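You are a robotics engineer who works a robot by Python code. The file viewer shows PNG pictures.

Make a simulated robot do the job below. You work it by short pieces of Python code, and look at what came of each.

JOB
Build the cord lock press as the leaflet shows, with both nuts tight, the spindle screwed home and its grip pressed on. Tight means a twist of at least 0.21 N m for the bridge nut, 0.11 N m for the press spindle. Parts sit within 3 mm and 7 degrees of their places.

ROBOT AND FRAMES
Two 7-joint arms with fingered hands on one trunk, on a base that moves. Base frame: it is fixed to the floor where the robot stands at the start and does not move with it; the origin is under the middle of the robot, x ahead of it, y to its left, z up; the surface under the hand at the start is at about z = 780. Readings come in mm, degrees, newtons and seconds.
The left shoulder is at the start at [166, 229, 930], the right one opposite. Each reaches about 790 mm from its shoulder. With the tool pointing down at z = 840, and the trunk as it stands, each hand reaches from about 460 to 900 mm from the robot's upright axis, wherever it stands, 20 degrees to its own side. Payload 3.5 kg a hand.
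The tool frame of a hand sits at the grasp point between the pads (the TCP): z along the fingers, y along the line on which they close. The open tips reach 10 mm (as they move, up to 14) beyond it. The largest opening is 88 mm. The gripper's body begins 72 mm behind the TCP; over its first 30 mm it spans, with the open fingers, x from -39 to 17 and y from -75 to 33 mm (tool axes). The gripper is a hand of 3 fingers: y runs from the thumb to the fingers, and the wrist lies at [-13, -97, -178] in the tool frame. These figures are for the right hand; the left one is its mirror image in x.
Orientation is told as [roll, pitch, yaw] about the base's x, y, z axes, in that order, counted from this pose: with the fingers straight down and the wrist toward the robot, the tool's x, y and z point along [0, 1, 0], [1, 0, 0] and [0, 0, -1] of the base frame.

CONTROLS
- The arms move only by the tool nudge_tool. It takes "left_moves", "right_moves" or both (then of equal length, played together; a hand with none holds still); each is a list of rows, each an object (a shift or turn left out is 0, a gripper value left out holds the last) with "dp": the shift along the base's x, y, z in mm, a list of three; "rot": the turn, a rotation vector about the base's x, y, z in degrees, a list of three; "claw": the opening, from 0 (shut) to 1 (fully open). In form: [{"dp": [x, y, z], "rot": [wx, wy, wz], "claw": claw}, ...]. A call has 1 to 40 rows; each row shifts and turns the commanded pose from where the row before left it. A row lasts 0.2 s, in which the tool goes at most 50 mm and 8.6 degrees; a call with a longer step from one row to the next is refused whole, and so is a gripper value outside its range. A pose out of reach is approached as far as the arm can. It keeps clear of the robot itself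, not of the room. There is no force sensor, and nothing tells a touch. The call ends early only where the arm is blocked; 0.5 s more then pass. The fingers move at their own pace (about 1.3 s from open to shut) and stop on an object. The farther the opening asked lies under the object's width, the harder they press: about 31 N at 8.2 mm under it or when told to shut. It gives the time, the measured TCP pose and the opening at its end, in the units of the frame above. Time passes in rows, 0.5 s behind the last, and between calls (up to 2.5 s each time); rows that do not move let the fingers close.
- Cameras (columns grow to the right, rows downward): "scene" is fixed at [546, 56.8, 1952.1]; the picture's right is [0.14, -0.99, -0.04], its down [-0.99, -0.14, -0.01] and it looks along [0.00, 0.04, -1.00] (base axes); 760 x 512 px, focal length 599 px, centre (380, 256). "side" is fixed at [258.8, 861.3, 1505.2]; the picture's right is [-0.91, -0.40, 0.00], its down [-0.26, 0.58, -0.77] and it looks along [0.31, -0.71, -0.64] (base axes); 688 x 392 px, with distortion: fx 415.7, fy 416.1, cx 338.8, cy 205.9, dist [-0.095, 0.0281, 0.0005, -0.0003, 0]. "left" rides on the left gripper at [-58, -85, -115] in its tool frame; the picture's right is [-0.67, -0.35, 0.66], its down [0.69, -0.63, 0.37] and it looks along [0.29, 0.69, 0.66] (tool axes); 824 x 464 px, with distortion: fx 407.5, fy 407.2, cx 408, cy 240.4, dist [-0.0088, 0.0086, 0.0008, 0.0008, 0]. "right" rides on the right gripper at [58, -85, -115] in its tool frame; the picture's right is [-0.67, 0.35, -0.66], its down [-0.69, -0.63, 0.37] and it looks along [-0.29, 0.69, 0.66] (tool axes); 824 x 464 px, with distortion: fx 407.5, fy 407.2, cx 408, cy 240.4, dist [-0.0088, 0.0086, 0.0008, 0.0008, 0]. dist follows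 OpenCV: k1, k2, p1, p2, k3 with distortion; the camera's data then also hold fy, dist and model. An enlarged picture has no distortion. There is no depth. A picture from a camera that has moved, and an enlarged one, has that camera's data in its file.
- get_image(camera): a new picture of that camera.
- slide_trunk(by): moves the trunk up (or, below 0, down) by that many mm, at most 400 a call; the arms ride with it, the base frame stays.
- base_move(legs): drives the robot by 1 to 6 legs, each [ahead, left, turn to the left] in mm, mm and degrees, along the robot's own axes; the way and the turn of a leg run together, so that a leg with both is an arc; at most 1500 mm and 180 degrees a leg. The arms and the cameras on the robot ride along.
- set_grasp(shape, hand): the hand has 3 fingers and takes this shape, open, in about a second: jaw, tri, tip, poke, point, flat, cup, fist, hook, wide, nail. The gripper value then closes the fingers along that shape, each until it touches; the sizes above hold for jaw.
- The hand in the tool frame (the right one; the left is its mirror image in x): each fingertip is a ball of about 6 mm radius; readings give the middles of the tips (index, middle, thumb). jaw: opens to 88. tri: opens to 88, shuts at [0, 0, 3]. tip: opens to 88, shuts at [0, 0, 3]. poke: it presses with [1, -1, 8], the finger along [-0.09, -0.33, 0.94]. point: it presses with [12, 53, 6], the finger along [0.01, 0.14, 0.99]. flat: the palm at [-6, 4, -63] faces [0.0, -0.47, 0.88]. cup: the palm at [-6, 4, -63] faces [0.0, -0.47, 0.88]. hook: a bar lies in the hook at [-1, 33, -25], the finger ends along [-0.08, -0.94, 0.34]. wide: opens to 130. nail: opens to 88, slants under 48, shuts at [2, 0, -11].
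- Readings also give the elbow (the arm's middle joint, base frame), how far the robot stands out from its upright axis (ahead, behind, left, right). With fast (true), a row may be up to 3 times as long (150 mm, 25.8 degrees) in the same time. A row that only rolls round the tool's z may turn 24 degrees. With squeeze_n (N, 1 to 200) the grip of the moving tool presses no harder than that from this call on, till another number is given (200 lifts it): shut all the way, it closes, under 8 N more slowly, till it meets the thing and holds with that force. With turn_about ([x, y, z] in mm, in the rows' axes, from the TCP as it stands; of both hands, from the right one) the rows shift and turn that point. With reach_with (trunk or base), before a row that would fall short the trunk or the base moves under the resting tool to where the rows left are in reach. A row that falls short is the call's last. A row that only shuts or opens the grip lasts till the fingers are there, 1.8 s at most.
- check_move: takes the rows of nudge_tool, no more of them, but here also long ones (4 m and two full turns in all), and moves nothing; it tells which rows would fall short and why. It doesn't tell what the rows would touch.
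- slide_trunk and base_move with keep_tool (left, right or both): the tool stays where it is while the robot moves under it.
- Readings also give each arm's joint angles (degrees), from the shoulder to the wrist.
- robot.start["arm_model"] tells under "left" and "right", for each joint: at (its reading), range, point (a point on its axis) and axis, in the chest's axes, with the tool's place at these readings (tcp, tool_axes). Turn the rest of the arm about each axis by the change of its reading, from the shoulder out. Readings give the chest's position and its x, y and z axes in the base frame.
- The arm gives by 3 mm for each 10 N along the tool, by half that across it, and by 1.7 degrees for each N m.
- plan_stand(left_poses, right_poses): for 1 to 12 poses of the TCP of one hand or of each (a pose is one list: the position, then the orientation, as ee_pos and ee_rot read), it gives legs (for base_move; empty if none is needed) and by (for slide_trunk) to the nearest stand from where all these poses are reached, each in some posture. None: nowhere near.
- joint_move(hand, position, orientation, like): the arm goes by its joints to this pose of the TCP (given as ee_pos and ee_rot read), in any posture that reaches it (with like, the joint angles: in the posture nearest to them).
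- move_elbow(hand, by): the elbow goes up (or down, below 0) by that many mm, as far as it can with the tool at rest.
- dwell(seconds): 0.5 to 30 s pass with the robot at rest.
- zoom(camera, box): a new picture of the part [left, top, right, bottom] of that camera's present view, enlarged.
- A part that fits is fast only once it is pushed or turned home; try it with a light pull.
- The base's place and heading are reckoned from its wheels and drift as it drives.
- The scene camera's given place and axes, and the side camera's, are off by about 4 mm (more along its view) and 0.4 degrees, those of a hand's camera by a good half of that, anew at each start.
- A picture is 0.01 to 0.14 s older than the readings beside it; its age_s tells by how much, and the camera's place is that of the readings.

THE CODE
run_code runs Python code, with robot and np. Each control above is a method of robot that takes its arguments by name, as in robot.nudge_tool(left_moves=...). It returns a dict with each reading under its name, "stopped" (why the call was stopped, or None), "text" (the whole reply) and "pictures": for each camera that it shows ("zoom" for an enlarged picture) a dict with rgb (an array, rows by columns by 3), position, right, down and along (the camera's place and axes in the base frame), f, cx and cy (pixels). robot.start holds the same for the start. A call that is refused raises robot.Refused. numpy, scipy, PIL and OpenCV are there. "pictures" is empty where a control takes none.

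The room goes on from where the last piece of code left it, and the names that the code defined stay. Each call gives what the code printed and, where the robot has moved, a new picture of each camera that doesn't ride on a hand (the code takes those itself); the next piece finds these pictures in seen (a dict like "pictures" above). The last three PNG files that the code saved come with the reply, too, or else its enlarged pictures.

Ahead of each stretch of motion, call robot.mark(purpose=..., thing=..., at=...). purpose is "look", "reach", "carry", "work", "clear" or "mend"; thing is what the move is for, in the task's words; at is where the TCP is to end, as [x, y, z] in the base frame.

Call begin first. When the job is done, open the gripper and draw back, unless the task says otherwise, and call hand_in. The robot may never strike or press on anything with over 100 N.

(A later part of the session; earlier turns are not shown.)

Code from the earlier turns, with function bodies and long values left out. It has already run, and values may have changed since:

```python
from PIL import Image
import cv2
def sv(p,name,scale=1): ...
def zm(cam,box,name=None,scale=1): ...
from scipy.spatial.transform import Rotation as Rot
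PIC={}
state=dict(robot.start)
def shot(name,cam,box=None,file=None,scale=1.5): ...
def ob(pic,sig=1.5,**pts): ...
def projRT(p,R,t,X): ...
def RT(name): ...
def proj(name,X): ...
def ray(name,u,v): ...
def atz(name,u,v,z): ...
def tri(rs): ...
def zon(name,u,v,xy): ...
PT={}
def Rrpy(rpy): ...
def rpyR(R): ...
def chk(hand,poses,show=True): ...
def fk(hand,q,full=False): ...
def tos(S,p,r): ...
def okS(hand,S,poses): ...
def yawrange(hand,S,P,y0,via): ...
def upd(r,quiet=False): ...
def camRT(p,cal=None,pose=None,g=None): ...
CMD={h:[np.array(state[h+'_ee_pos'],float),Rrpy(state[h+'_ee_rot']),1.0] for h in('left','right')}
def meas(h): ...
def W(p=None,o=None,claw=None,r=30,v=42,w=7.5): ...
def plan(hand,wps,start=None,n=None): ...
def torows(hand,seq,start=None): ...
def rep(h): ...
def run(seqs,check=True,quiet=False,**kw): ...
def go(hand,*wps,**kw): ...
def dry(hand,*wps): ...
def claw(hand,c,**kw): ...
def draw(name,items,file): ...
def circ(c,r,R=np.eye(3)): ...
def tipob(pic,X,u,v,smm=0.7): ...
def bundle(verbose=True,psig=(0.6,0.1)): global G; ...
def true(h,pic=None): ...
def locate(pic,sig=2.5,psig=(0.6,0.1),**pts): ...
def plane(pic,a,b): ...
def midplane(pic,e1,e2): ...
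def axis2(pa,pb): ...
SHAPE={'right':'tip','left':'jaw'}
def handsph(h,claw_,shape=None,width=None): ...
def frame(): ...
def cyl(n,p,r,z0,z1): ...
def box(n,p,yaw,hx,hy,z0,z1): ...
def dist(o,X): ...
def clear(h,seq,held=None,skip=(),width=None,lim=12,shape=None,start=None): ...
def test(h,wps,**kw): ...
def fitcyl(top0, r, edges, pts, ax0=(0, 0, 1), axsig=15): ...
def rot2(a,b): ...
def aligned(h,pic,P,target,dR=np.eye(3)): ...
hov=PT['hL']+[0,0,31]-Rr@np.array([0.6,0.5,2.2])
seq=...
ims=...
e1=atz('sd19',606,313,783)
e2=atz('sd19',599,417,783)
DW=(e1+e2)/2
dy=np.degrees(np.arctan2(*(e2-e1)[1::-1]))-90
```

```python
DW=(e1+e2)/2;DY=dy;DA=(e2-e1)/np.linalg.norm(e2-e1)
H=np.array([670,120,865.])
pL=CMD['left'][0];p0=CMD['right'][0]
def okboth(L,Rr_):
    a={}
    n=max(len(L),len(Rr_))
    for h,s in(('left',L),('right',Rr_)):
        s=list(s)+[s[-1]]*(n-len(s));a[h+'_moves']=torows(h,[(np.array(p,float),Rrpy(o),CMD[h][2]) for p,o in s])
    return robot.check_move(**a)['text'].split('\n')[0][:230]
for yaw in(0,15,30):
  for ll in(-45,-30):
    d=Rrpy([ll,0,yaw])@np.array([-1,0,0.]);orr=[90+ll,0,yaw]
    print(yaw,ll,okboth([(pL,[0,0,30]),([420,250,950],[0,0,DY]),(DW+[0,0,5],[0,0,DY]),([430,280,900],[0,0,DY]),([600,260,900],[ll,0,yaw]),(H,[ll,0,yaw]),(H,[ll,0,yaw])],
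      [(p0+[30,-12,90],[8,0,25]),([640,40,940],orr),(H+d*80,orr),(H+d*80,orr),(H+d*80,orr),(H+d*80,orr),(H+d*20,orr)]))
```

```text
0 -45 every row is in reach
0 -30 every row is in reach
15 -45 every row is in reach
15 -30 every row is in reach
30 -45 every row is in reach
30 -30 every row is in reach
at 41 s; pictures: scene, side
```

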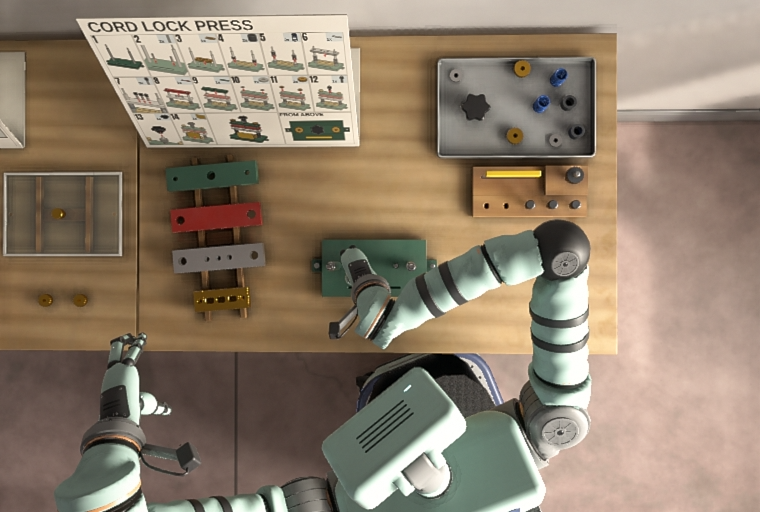

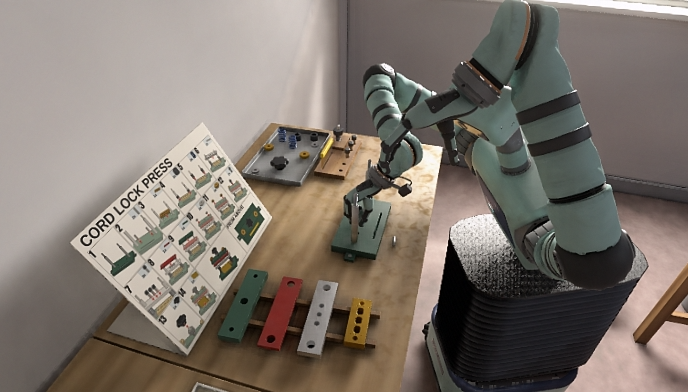

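```python
H=np.array([685,125,885.]);oL=[-45,0,15];oR=[45,0,15];dH=Rrpy(oL)@np.array([-1,0,0.])
robot.mark(purpose='mend',thing='dowel',at=(DW+DA*8).tolist())
r=upd(robot.set_grasp(shape='nail',hand='left'));SHAPE['left']='nail';rep('left')
sR=plan('right',[W(p0+[3,-4,35],v=25,r=15),W(p0+[30,-12,100],r=30),W([640,80,975],r=40),W(H+dH*70,oR,claw=0.4)])
hovL=DW+DA*8+[-3,0,35]
sL=plan('left',[W([415,240,960],[0,0,DY],claw=0.3,r=60),W(hovL+[-3,15,45],claw=0.2,r=25),W(hovL,v=20)],n=len(sR)+3)
clear('right',sR,lim=25);clear('left',sL,lim=25)
clear('right',[(H+dH*18,Rrpy(oR),0.2)],lim=40,start=sR[-1]);clear('left',[(H,Rrpy(oL),0.1)],lim=40,start=(H,Rrpy(oL),0.1))
```

```text
left t 41.5 pos [ 351.3  360.2 1177.9] rot [-0.1, 0.0, 30.3] err [ 0.  -0.3  0.1] [ 0.1 -0.1  0. ] w 87.2 tips [[-0.9, 48.4, 1.7], [7.6, -3.2, -34.5], [0.2, -50.2, 0.7]]
rows 13 near: {'colL': (13.6, 'index', 0), 'studL': (18.7, 'palm', 0)}
rows 16 near: {'base': (20.5, 'index', 15)}
rows 1 near: {}
rows 1 near: {'studL': (33.0, 'wrist', 0)}
at 42 s; pictures: scene, side
```

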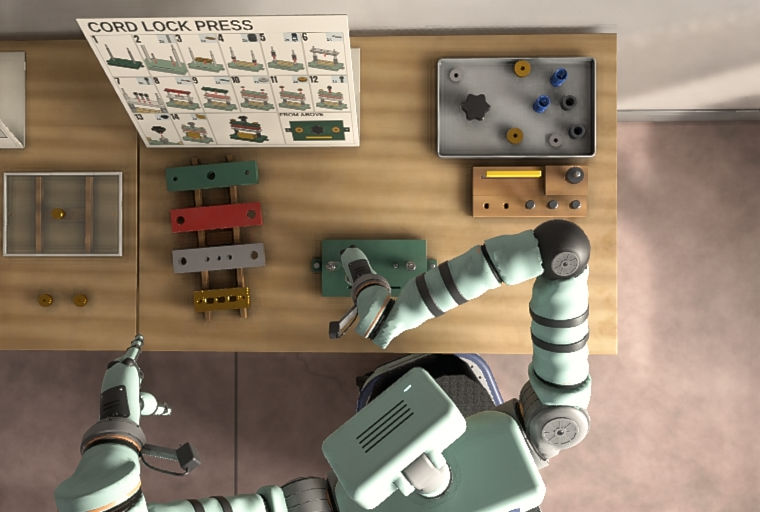

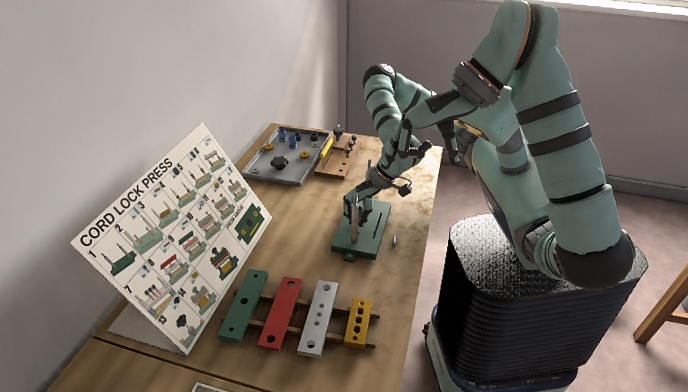

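```python
run({'right':sR,'left':sL});print(state['left_elbow'],state['right_elbow'])
shot('l20','left',None,'a.png',2)
shot('sd20','side',[350,195,440,265],'b.png',1.8)
```

```text
right t 45.8 pos [697.8  78.1 933.9] rot [45.0, 0.0, 14.8] err [-0.   0.9 -0.6] [ 0.   0.  -0.2] w 34.6 tips [[-0.6, 23.6, 3.7], [-6.6, -2.5, -39.7], [0.0, -24.0, 1.6]]
left t 45.8 pos [425.1 135.  820.6] rot [0.2, -0.3, 15.1] err [-1.9 -0.2  2.6] [ 0.3 -0.2 -0.3] w 17.7 tips [[-2.2, 14.5, -11.6], [6.8, -3.0, -39.0], [-1.6, -14.9, -10.7]]
[255.6, 397.1, 1026.9] [587.5, -358.1, 1005.2]
at 46 s; pictures: scene, side, a.png, b.png
```

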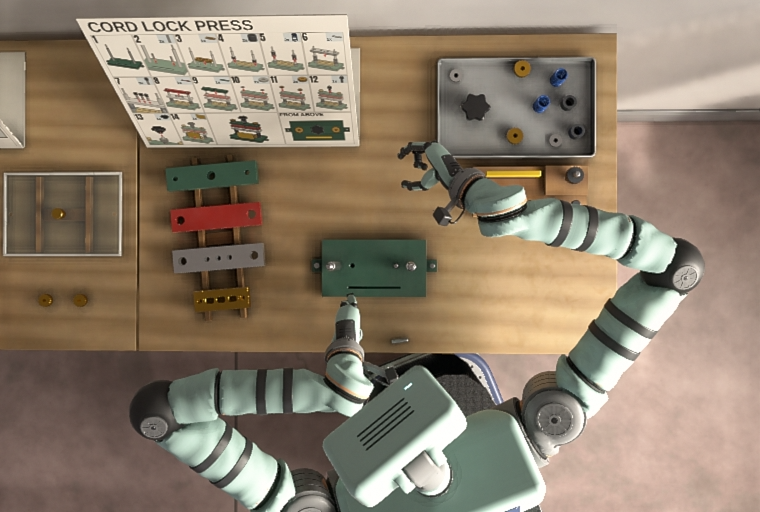

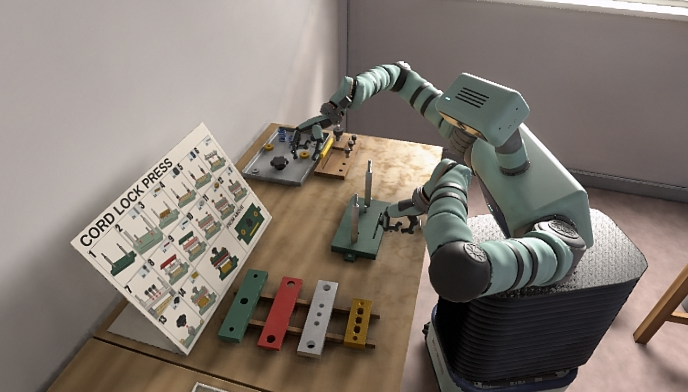

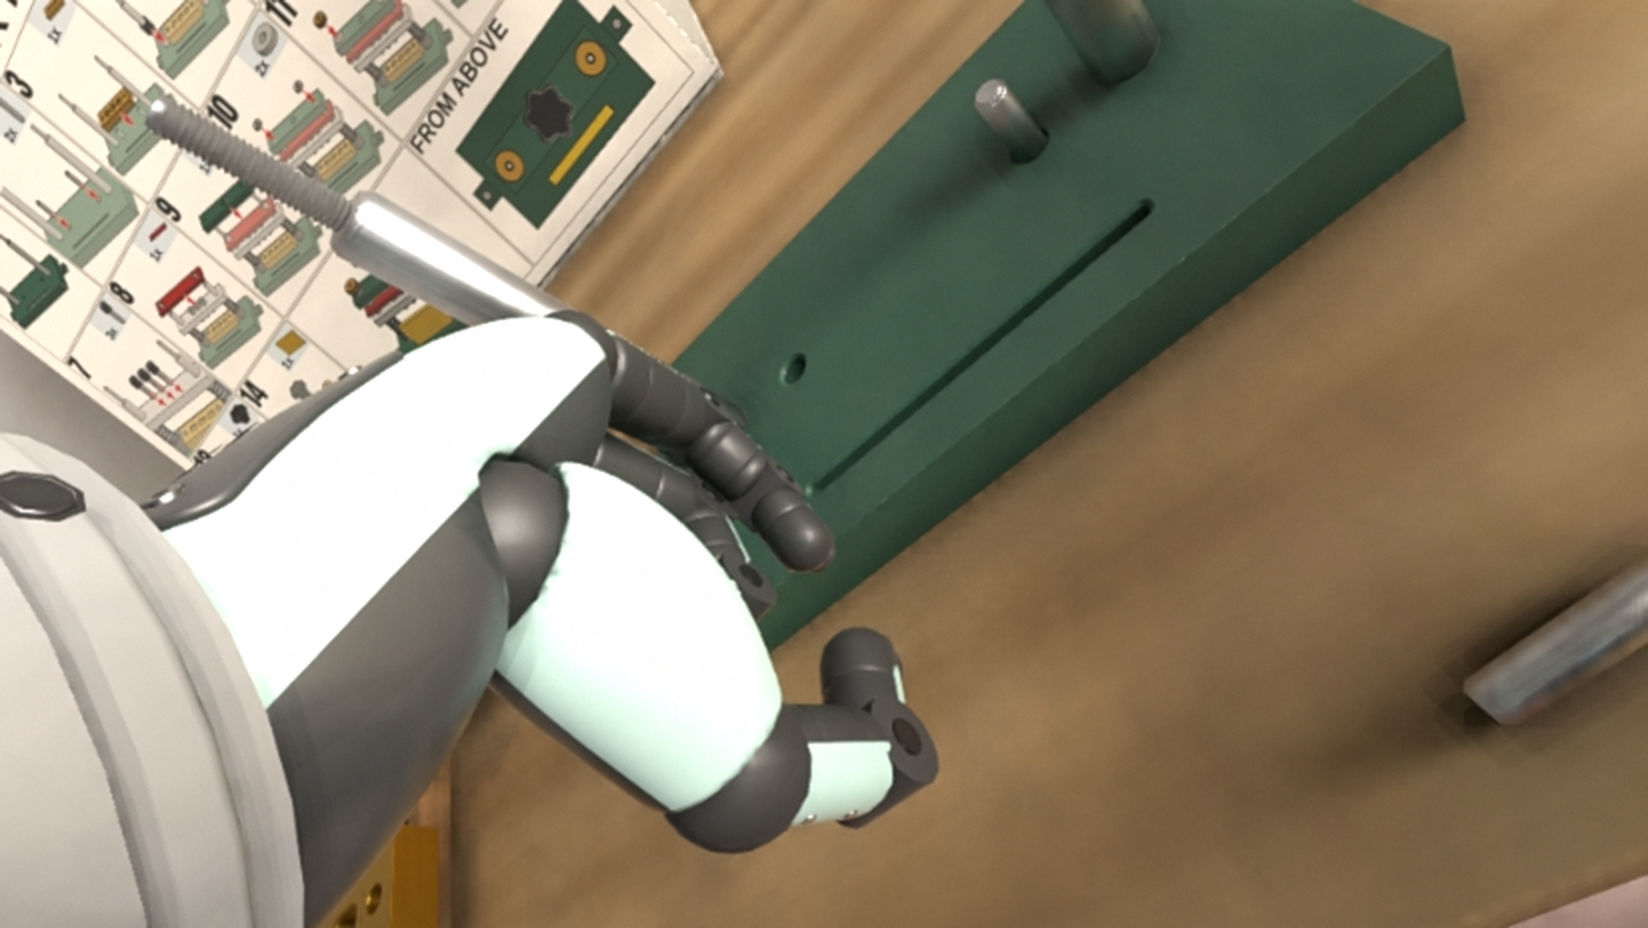

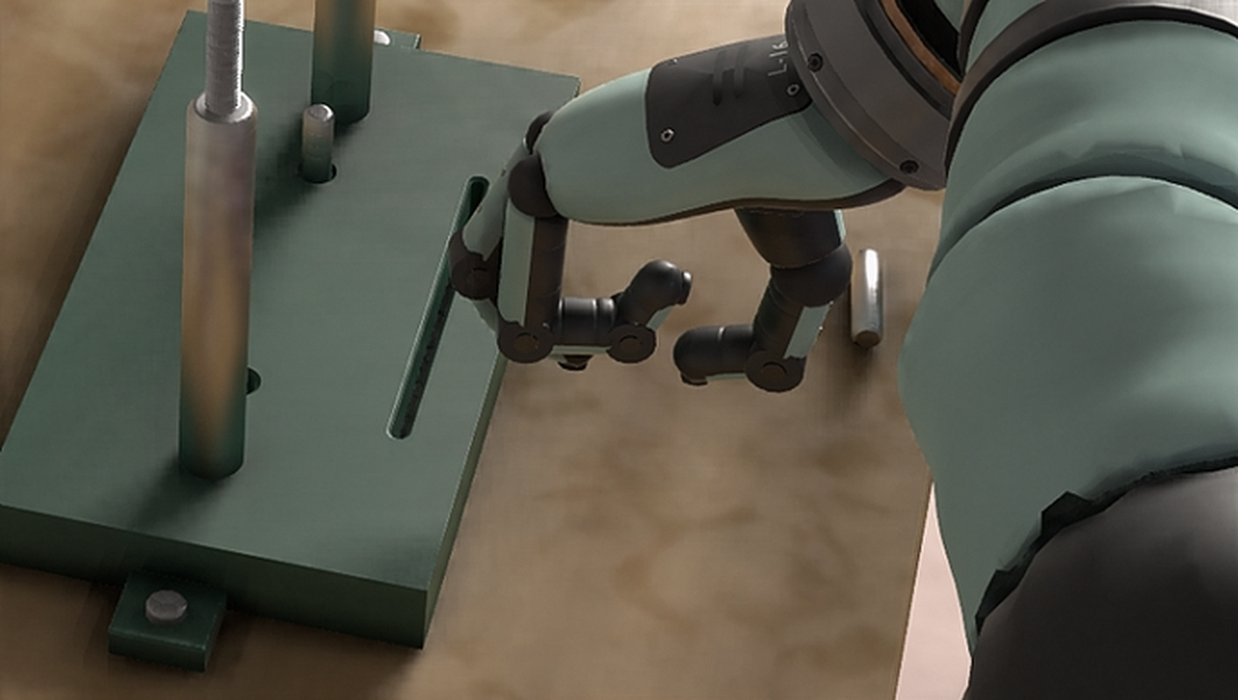

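```python
shot('sc21','scene',[360,310,440,364],'a.png',1.6)
shot('sd21','side',[390,205,450,245],'b.png',1.6)
shot('l21','left',[660,250,824,400],'c.png',1.6)
```

```text
at 46 s; pictures: a.png, b.png, c.png
```

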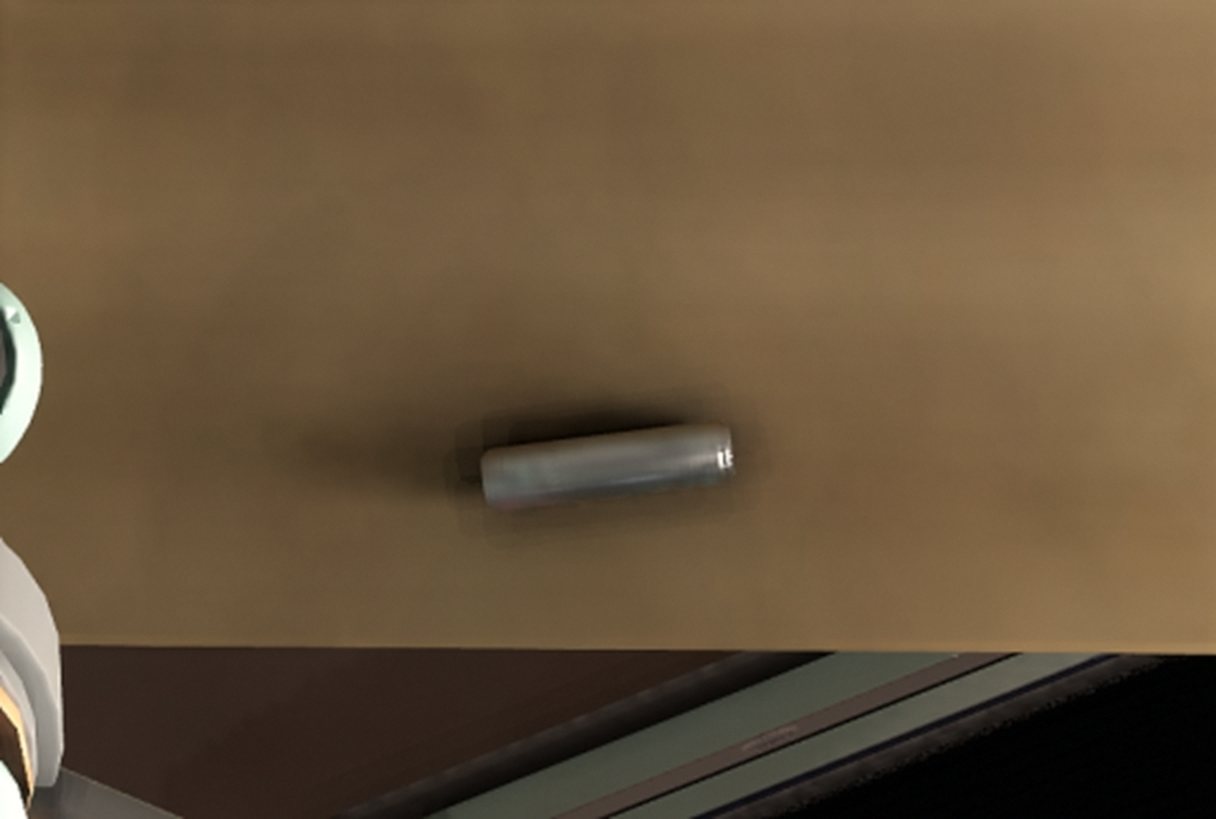

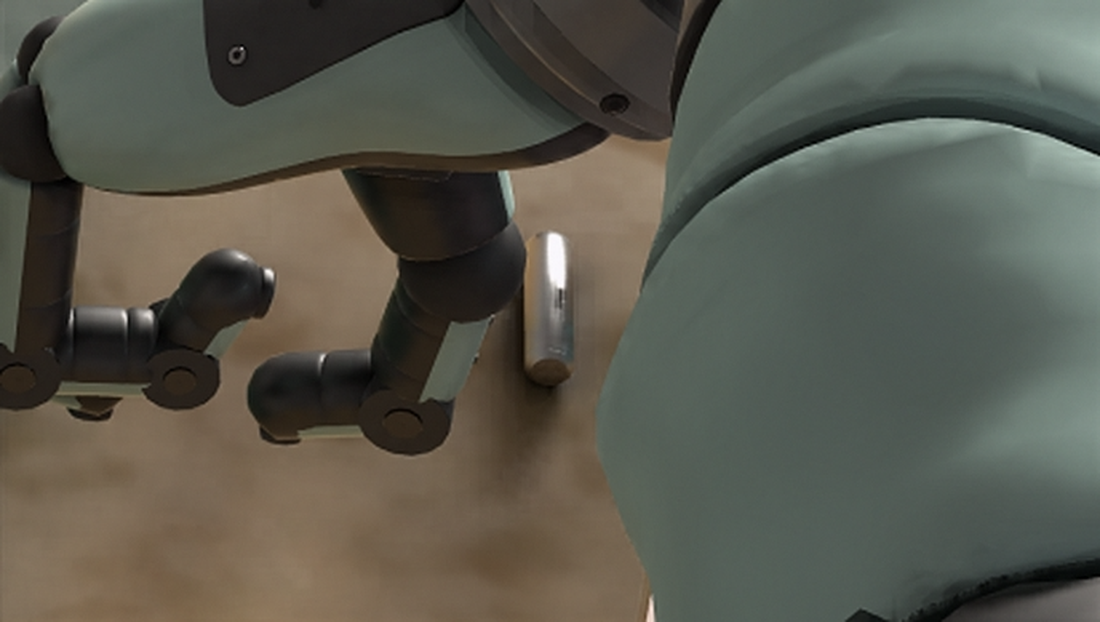

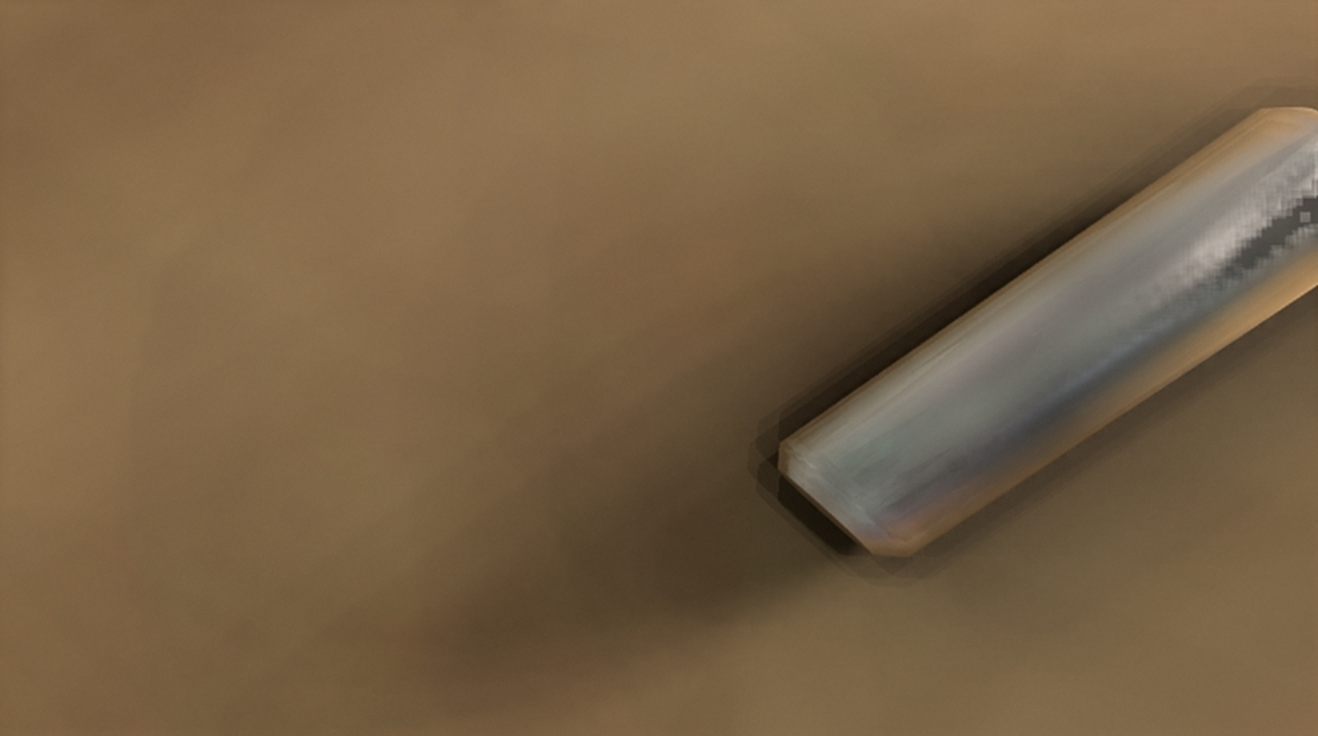

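```python
print(atz('l20',1484,707,783),atz('l21',828,513,783))
print('before',atz('sd18a',1078,500,783),e1)
f1=atz('sc21',735,452,783);f2=atz('sc21',482,479,783);print(f1,f2,np.linalg.norm(f1-f2),np.degrees(np.arctan2(*(f2-f1)[1::-1])))
print('side',atz('sd21',549,372,783),'edge',atz('sc21',600,650,779.3))
a=np.asarray(PIC['sc0']['rgb']).astype(float);b=np.asarray(seen['scene']['rgb']).astype(float)
Image.fromarray(np.clip(np.abs(a-b*a[:100].mean()/b[:100].mean())*3,0,255).astype('uint8')).resize((1520,1024)).save('a.png')
print(state['chest position'],state['robot x, y, heading'],state['trunk travel left (down, up)'],state['left_joint angles'])
```

```text
[387.42086637  56.8144007  783.        ] [387.14283642  57.06005888 783.        ]
before [436.70733495 112.71483692 783.        ] [436.39507406 112.01999162 783.        ]
[392.95568948  25.60664714 783.        ] [384.79322721  57.18433184 783.        ] 32.61557850286502 104.49305711359426
side [384.60554224  56.77090035 783.        ] edge [364.75053888  39.08423493 779.3       ]
[160.7, -63.5, 913.8] [62.0, -118.0, 30.2] [-25.0, 430.0] [132.5, 58.3, -74.0, 142.0, 109.3, -106.8, 134.5]
at 46 s; pictures: a.png
```

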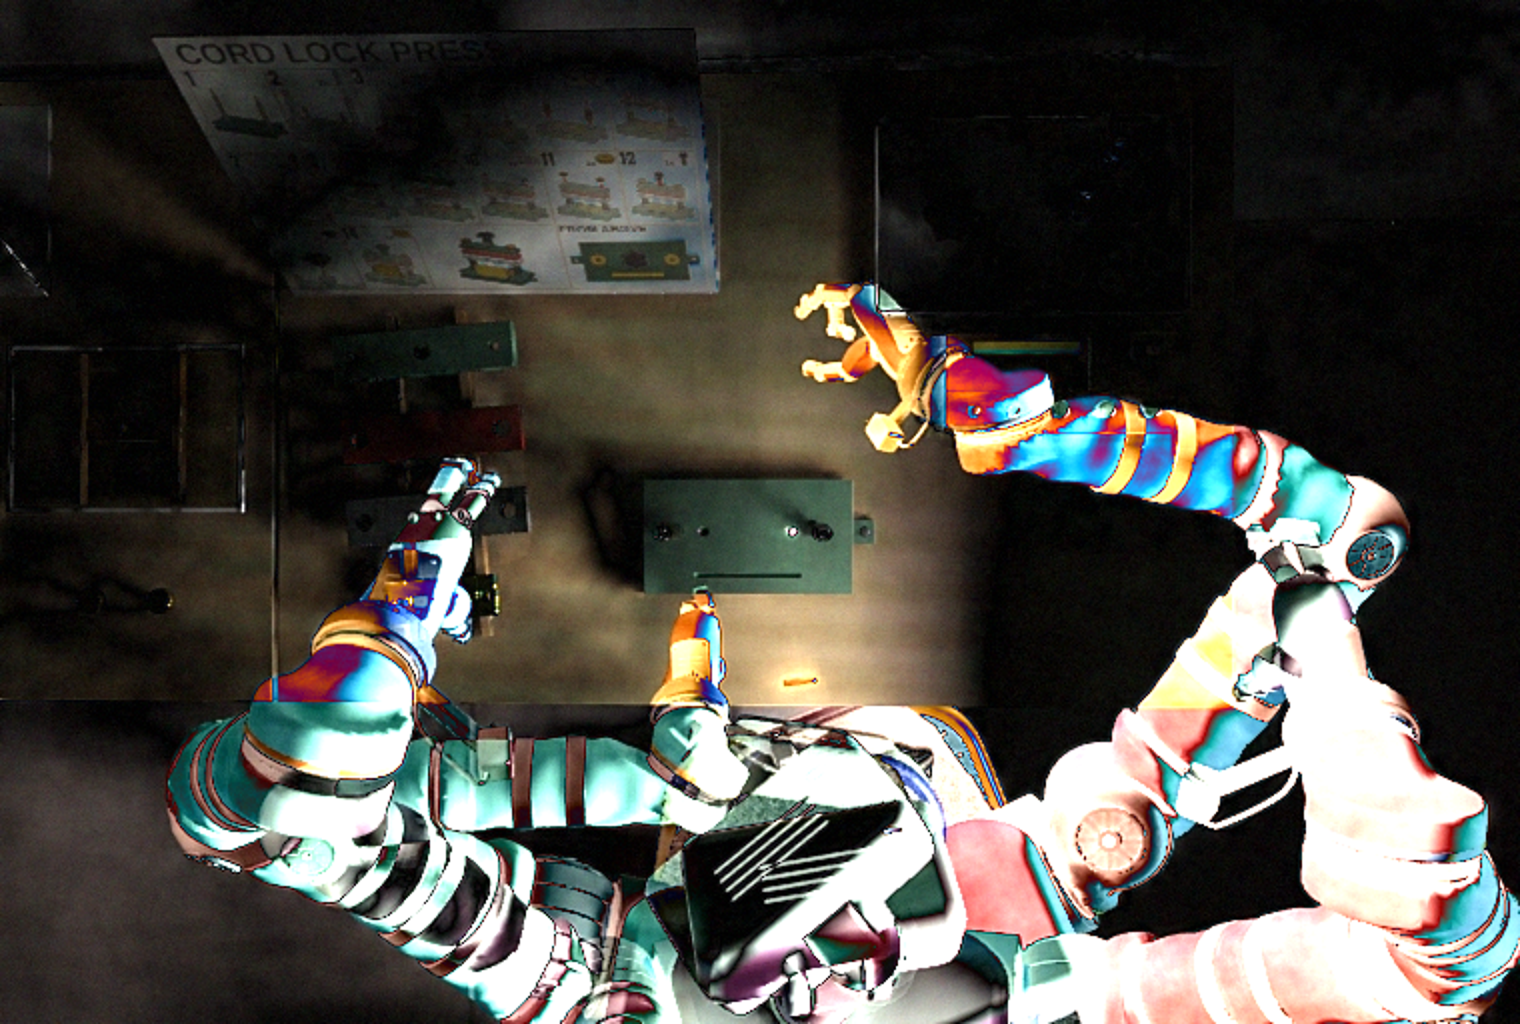

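```python
DW=(f1+f2)/2;DA=(f2-f1)/np.linalg.norm(f2-f1);DY=np.degrees(np.arctan2(DA[1],DA[0]))-90;print(DW,DY)
P=DW+DA*8
for pitch in(0,10,20):
  for lean in(0,-15):
    o=[lean,pitch,DY]
    print(pitch,lean,chk('left',[(P+[0,0,30],o),(P+[0,0,-10],o)],False)['text'].split('\n')[0][:330])
print(chk('right',[([560,-80,900],[0,0,DY]),(P+[0,-40,60],[0,0,DY]),(P+[0,0,-10],[0,0,DY])],False)['text'].split('\n')[0][:330])
print(robot.plan_stand(left_poses=[list(P+[0,0,-10])+[0,0,DY],list(P+[0,0,40])+[0,0,DY]])['text'])
for S in[(-30,0,0),(-50,0,0),(-70,0,0),(-90,0,0),(-45,-25,0),(-60,-35,0),(-80,-45,0)]:
    print(S,okS('left',S,[(P+[0,0,40],[0,0,DY]),(P+[0,0,-10],[0,0,DY])]))
```

```text
[388.87445835  41.39548949 783.        ] 14.493057113594261
0 0 every row is in reach
0 -15 left hand would fall short: row 1, 2 (row 1: joint 4, 6, 7 at its end (1 is at the shoulder); short by 48.0 mm and 8.0 degrees; the last pose is in reach with the trunk moved by 100.0 mm; with reach_with the robot looks for a place from which the rows are in reach)
10 0 every row is in reach
10 -15 every row is in reach
20 0 every row is in reach
20 -15 every row is in reach
right hand would fall short: row 2, 3 (row 2: joint 4, 5, 7 at its end (1 is at the shoulder); short by 173.0 mm and 0.0 degrees; the last pose is in reach with the trunk moved by 50.0 mm; with reach_with the robot looks for a place from which the rows are in reach)
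legs: []
by: 0.0
(-30, 0, 0) ok
(-50, 0, 0) ok
(-70, 0, 0) ok
(-90, 0, 0) ok
(-45, -25, 0) ok
(-60, -35, 0) ok
(-80, -45, 0) ok
at 46 s; pictures: scene, side
```

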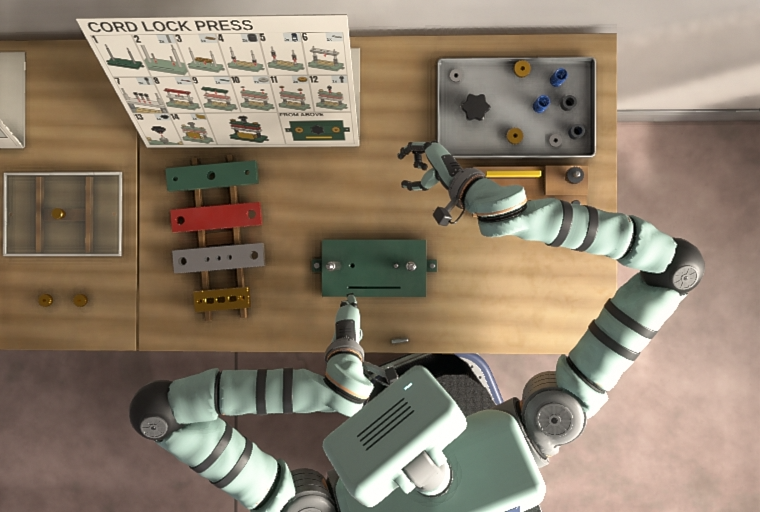

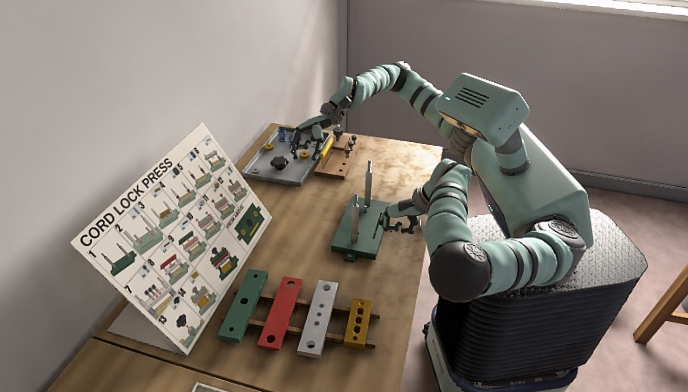

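```python
shot('l21a','left',[360,0,760,225],'a.png',2)
shot('l21b','left',[340,220,520,420],'b.png',1.6)
shot('l21c','left',[40,20,240,140],'c.png',1.6)
p,R=meas('left');print([proj('l21b',p+R@np.array(t)).round() for t in state['left_fingertips']])
```

```text
[array([[549., 204.]]), array([[328., 318.]]), array([[660., 439.]])]
at 46 s; pictures: a.png, b.png, c.png
```

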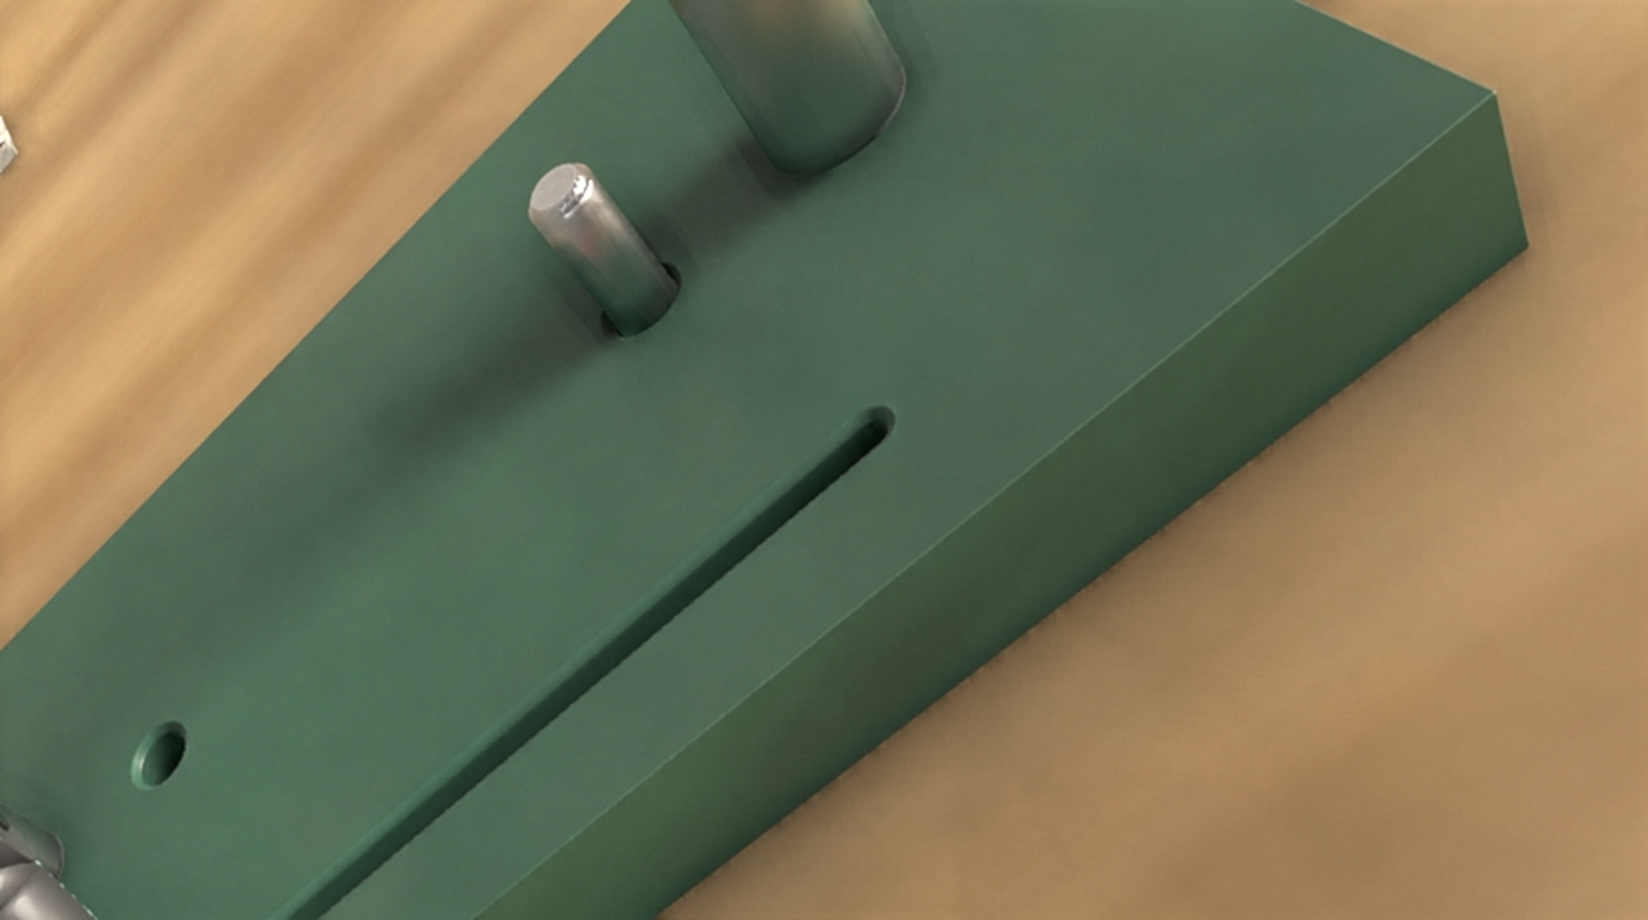

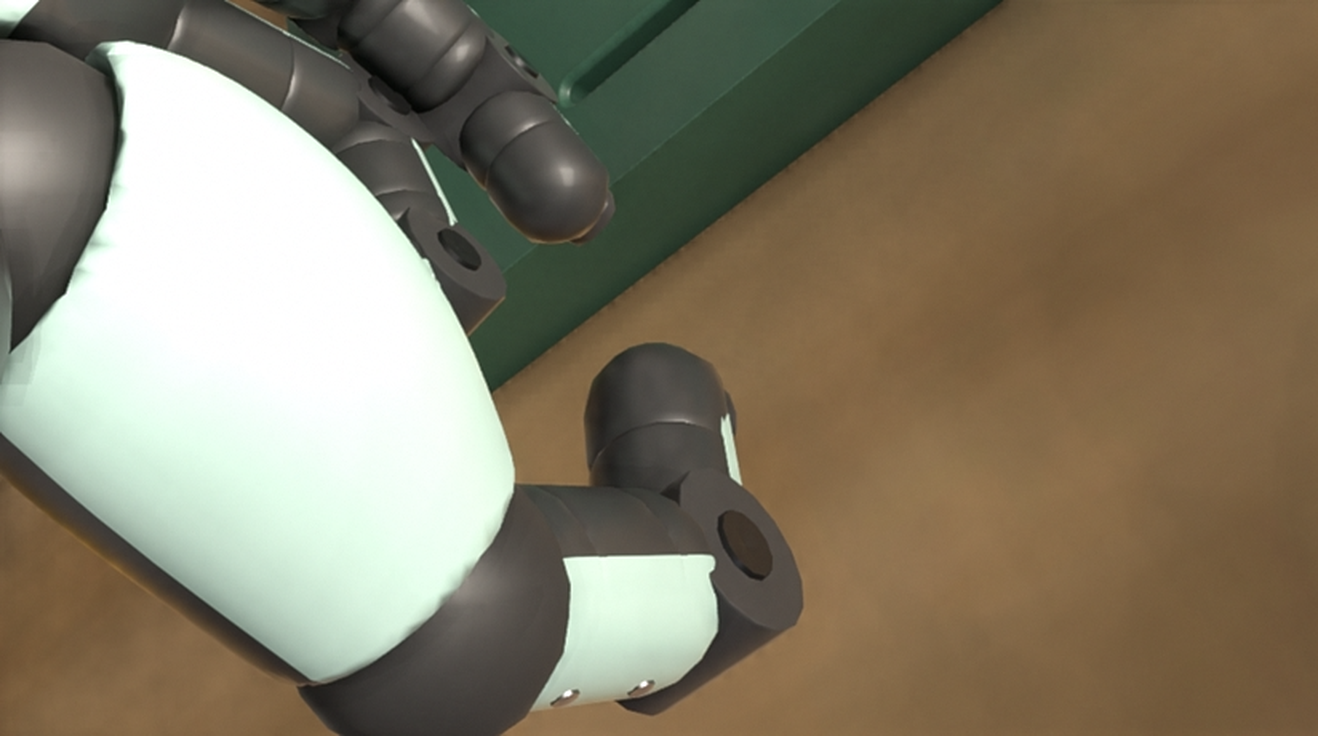

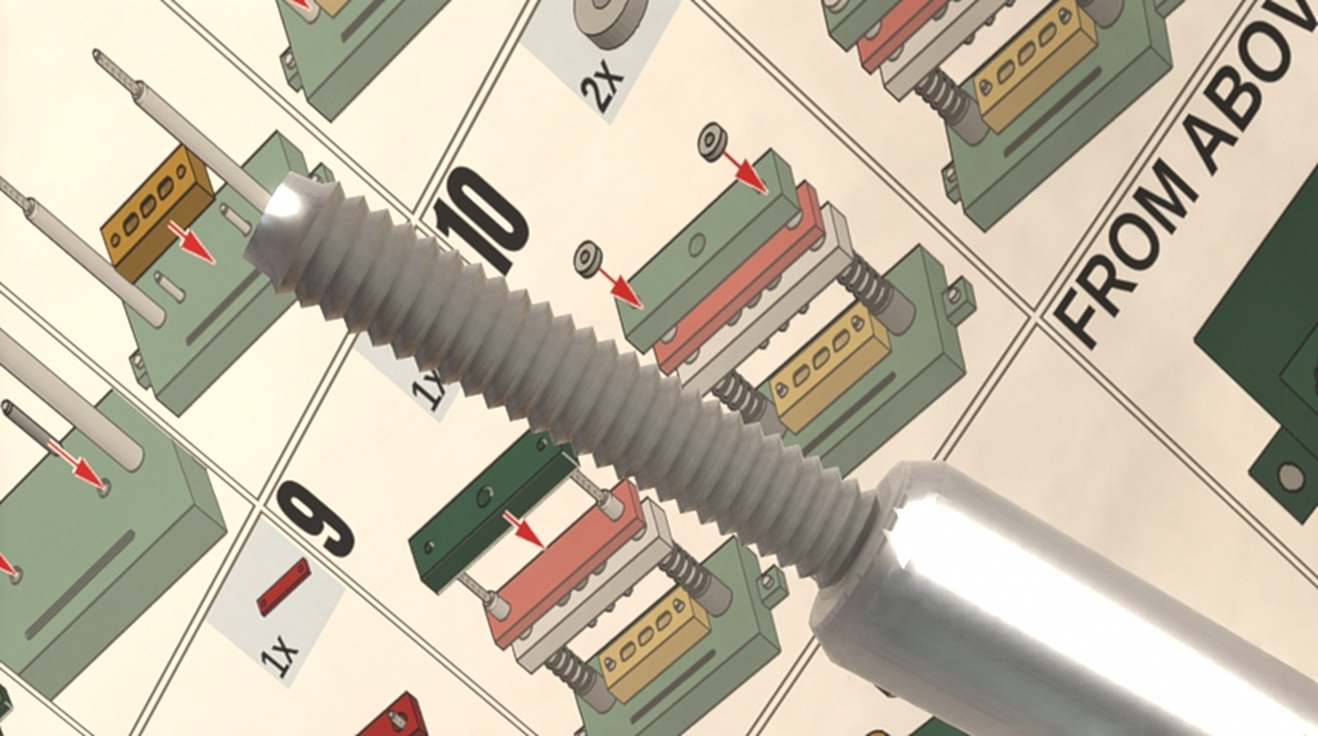

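```python
ob('l21a',2.5,hL=(159,755),bNR=(1495,93),dR=(553,188));ob('l21c',4,sL=(264,216));ob('sd20',2,dR=(319,112));ob('sc19',2,dR=(737,129))
p,R=meas('left');T=[p+R@np.array(t) for t in state['left_fingertips']]
tipob('l21b',T[0],549,183,1.0);tipob('l21b',T[2],654,410,1.0)
bundle(['dR','hL','hR','bNR','BL','BR'],psig=(0.9,0.1))
p,R=true('left','l21a');print(p,p-CMD['left'][0],np.degrees(Rot.from_matrix(R@CMD['left'][1].T).as_rotvec()))
print(atz('l21',828,513,783),atz('sc21',482,479,783),tri([ray('l21',828,513),ray('sc21',482,479),ray('sd21',549,372)]),zon('l21a',1529,245,PT['bNR']))
```

```text
cost 37.5 n 253 G [-1.2 -2.9] 0.12
scene [-1.33 -1.29  1.86] [ 0.025  0.041 -0.14 ] [1.9 1.9 1.1]
side [0.72 1.71 3.08] [ 0.133 -0.048  0.004] [1.8 1.6 1.6]
left [-1.04  3.32 -2.31] [-0.064 -0.238  0.121] [0.6 0.7 1. ]
right [ 1.14 -0.42  3.2 ] [ 0.012 -0.244 -0.033] [0.5 0.5 0.8]
 pose ('right', 18) [-0.83 -0.04  0.27] [ 0.   -0.02 -0.02]
 pose ('left', 22) [ 0.62  0.34 -0.49] [-0.01  0.03  0.03]
BL [410.1 434.6 807.8] [1.1 0.7 1. ]
BR [429.3 352.8 807.8] [1.  0.7 1. ]
bNR [480.8   3.8 799. ] [0.5 0.6 0.7]
dR [532.2  69.6 819.1] [0.6 0.6 0.7]
hL [520.4 152.9 799. ] [0.6 0.6 0.7]
hR [532.   69.7 799. ] [0.6 0.6 0.7]
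[424.4145344  134.45542784 820.35366074] [-2.59124461 -0.71793361  2.35366074] [ 0.26989679 -0.2066404  -0.35010722]
[384.40442038  56.62177334 783.        ] [384.59612452  57.00930786 783.        ] [384.45476394  56.79320302 783.10525938] (np.float64(779.4797914827236), np.float64(0.05633757000998718))
at 46 s; pictures: none, as the robot has not moved
```

```python
CMD['left'][0]=CMD['left'][0]+[-2.3,-0.6,2.3]
f2=np.array([384.45,56.8,783.3]);P=f2-DA*7.5
o=[0,0,DY];Rl=Rrpy(o);tg=np.r_[(P-Rl@np.array([-2,0,0]))[:2],788]
robot.mark(purpose='mend',thing='dowel',at=tg.tolist())
go('left',W(tg+[4,10,22],o,r=20,v=35),W(tg,v=14))
shot('l22','left',[300,220,600,420],'a.png',2)
shot('sd22','side',[390,205,450,245],'b.png',1.6)
print(proj('l22',[f2,f2-32*DA]),state['left_joint angles'])
```

```text
left t 48.0 pos [387.8  52.  787.1] rot [0.1, -0.1, 14.6] err [ 2.   0.5 -0.9] [ 0.1 -0.1  0.1] w 17.8 tips [[-2.2, 14.5, -11.6], [6.8, -3.0, -39.0], [-1.6, -14.9, -10.7]]
[[719.59489128 469.3515228 ]
 [994.6375994  214.597929  ]] [122.6, 32.0, -65.6, 144.2, 126.0, -142.0, 173.4]
at 48 s; pictures: scene, side, a.png, b.png
```

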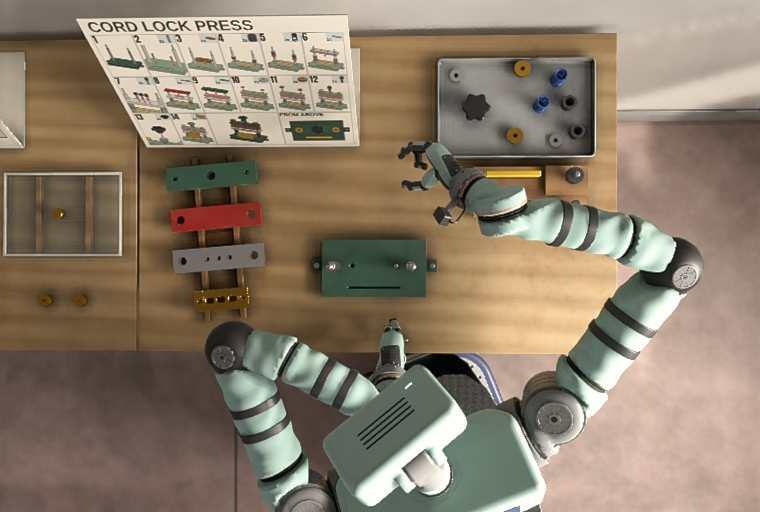

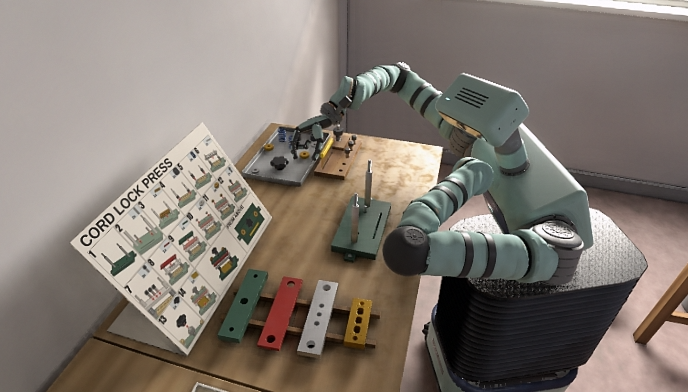

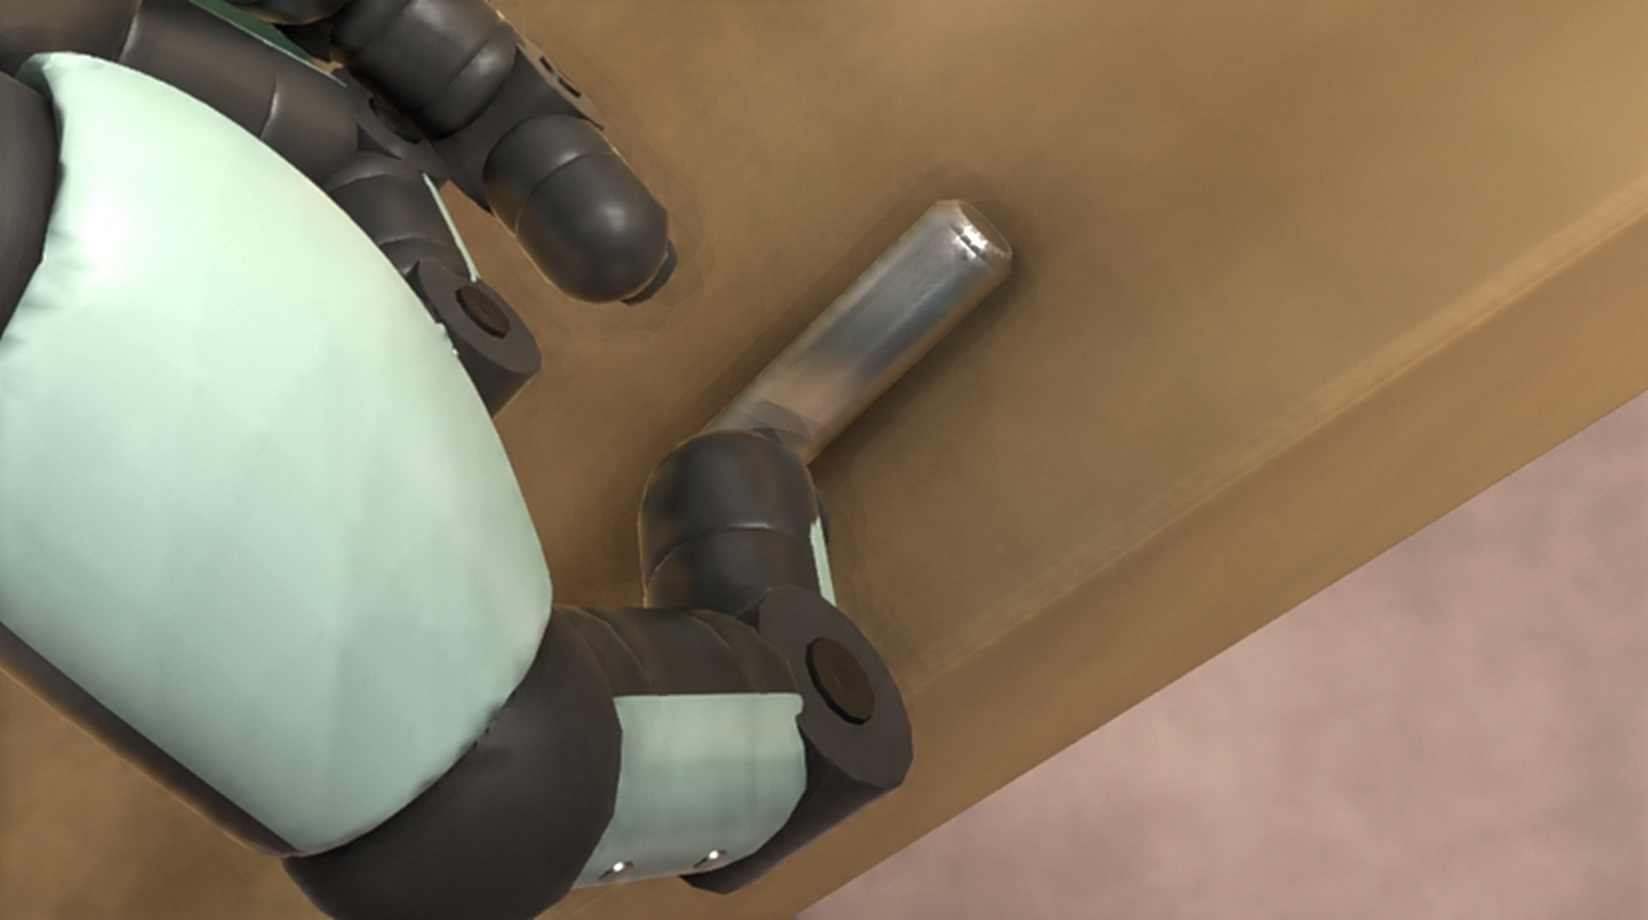

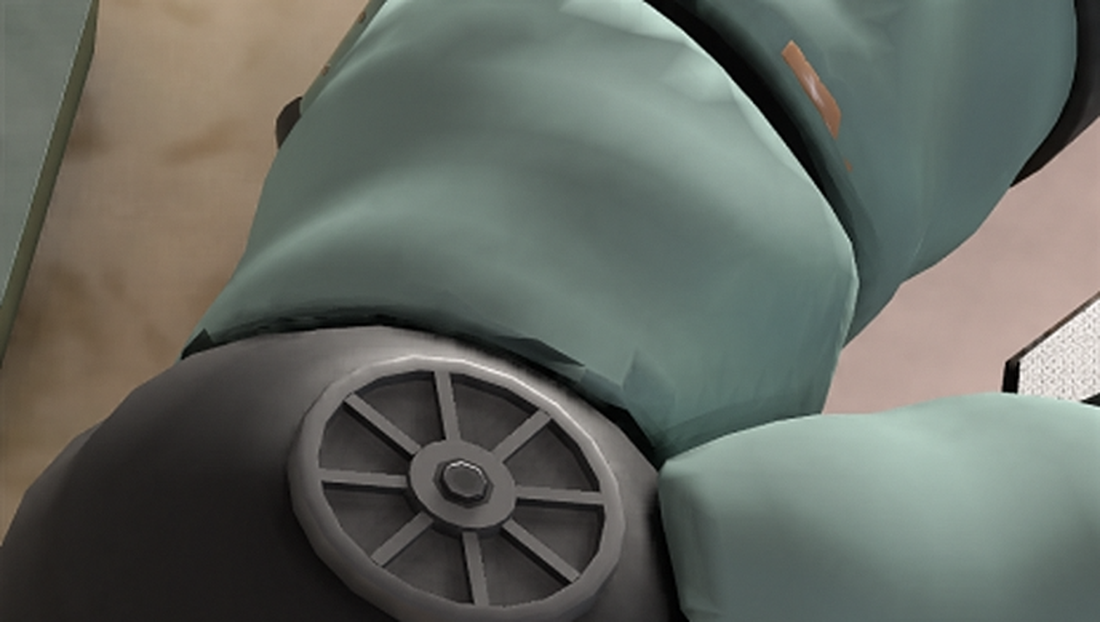

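```python
p,R=meas('left');e=atz('l22',982,230,783.3);m=atz('l22',770,425,783.3);print(e,m,R.T@(e-p),R.T@(m-p),state['left_elbow'])
q=R.T@(e-p)
c=CMD['left'][0]+Rl@np.array([np.clip(q[0]+2+24.5,-2,2),np.clip((R.T@(m-p))[1],-2.5,2.5),0]);c[2]=775.3;print(c)
go('left',W(c,v=6))
shot('l23','left',[300,220,600,420],'a.png',2)
```

```text
[391.81470286  27.26354374 783.3       ] [385.79927701  50.88816875 783.3       ] [-24.95626622  -2.35686655   3.75234111] [-0.57823295 -2.22300544  3.79512248] [355.0, 317.7, 961.5]
[383.28784091  52.41329488 775.3       ]
CHECK left hand would fall short: row 2 (row 2: joint 4, 7 at its end (1 is at the shoulder); short by 6.0 mm and 0.0 degrees; the last pose is in reach with the trunk moved by 50.0 mm; with reach_with the robot looks for a place from which the rows are in reach)
left fingertips at the last pose, as now bent (base frame): [[399.0, 54.0, 785.0], [380.0, 59.0, 813.0], [370.0, 48.0, 785.0]]
Traceback (most recent call last):
  File "code60", line 5, in <module>
    go('left',W(c,v=6))
    ~~^^^^^^^^^^^^^^^^^
  File "code21", line 66, in go
    def go(hand,*wps,**kw): return run({hand:plan(hand,list(wps))},**kw)
                                   ~~~^^^^^^^^^^^^^^^^^^^^^^^^^^^^^^^^^^
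  File "code21", line 59, in run
    if 'every row is in reach' not in t: print('CHECK',t);raise RuntimeError('not in reach')
                                                          ^^^^^^^^^^^^^^^^^^^^^^^^^^^^^^^^^^
RuntimeError: not in reach
at 48 s; pictures: scene, side
```

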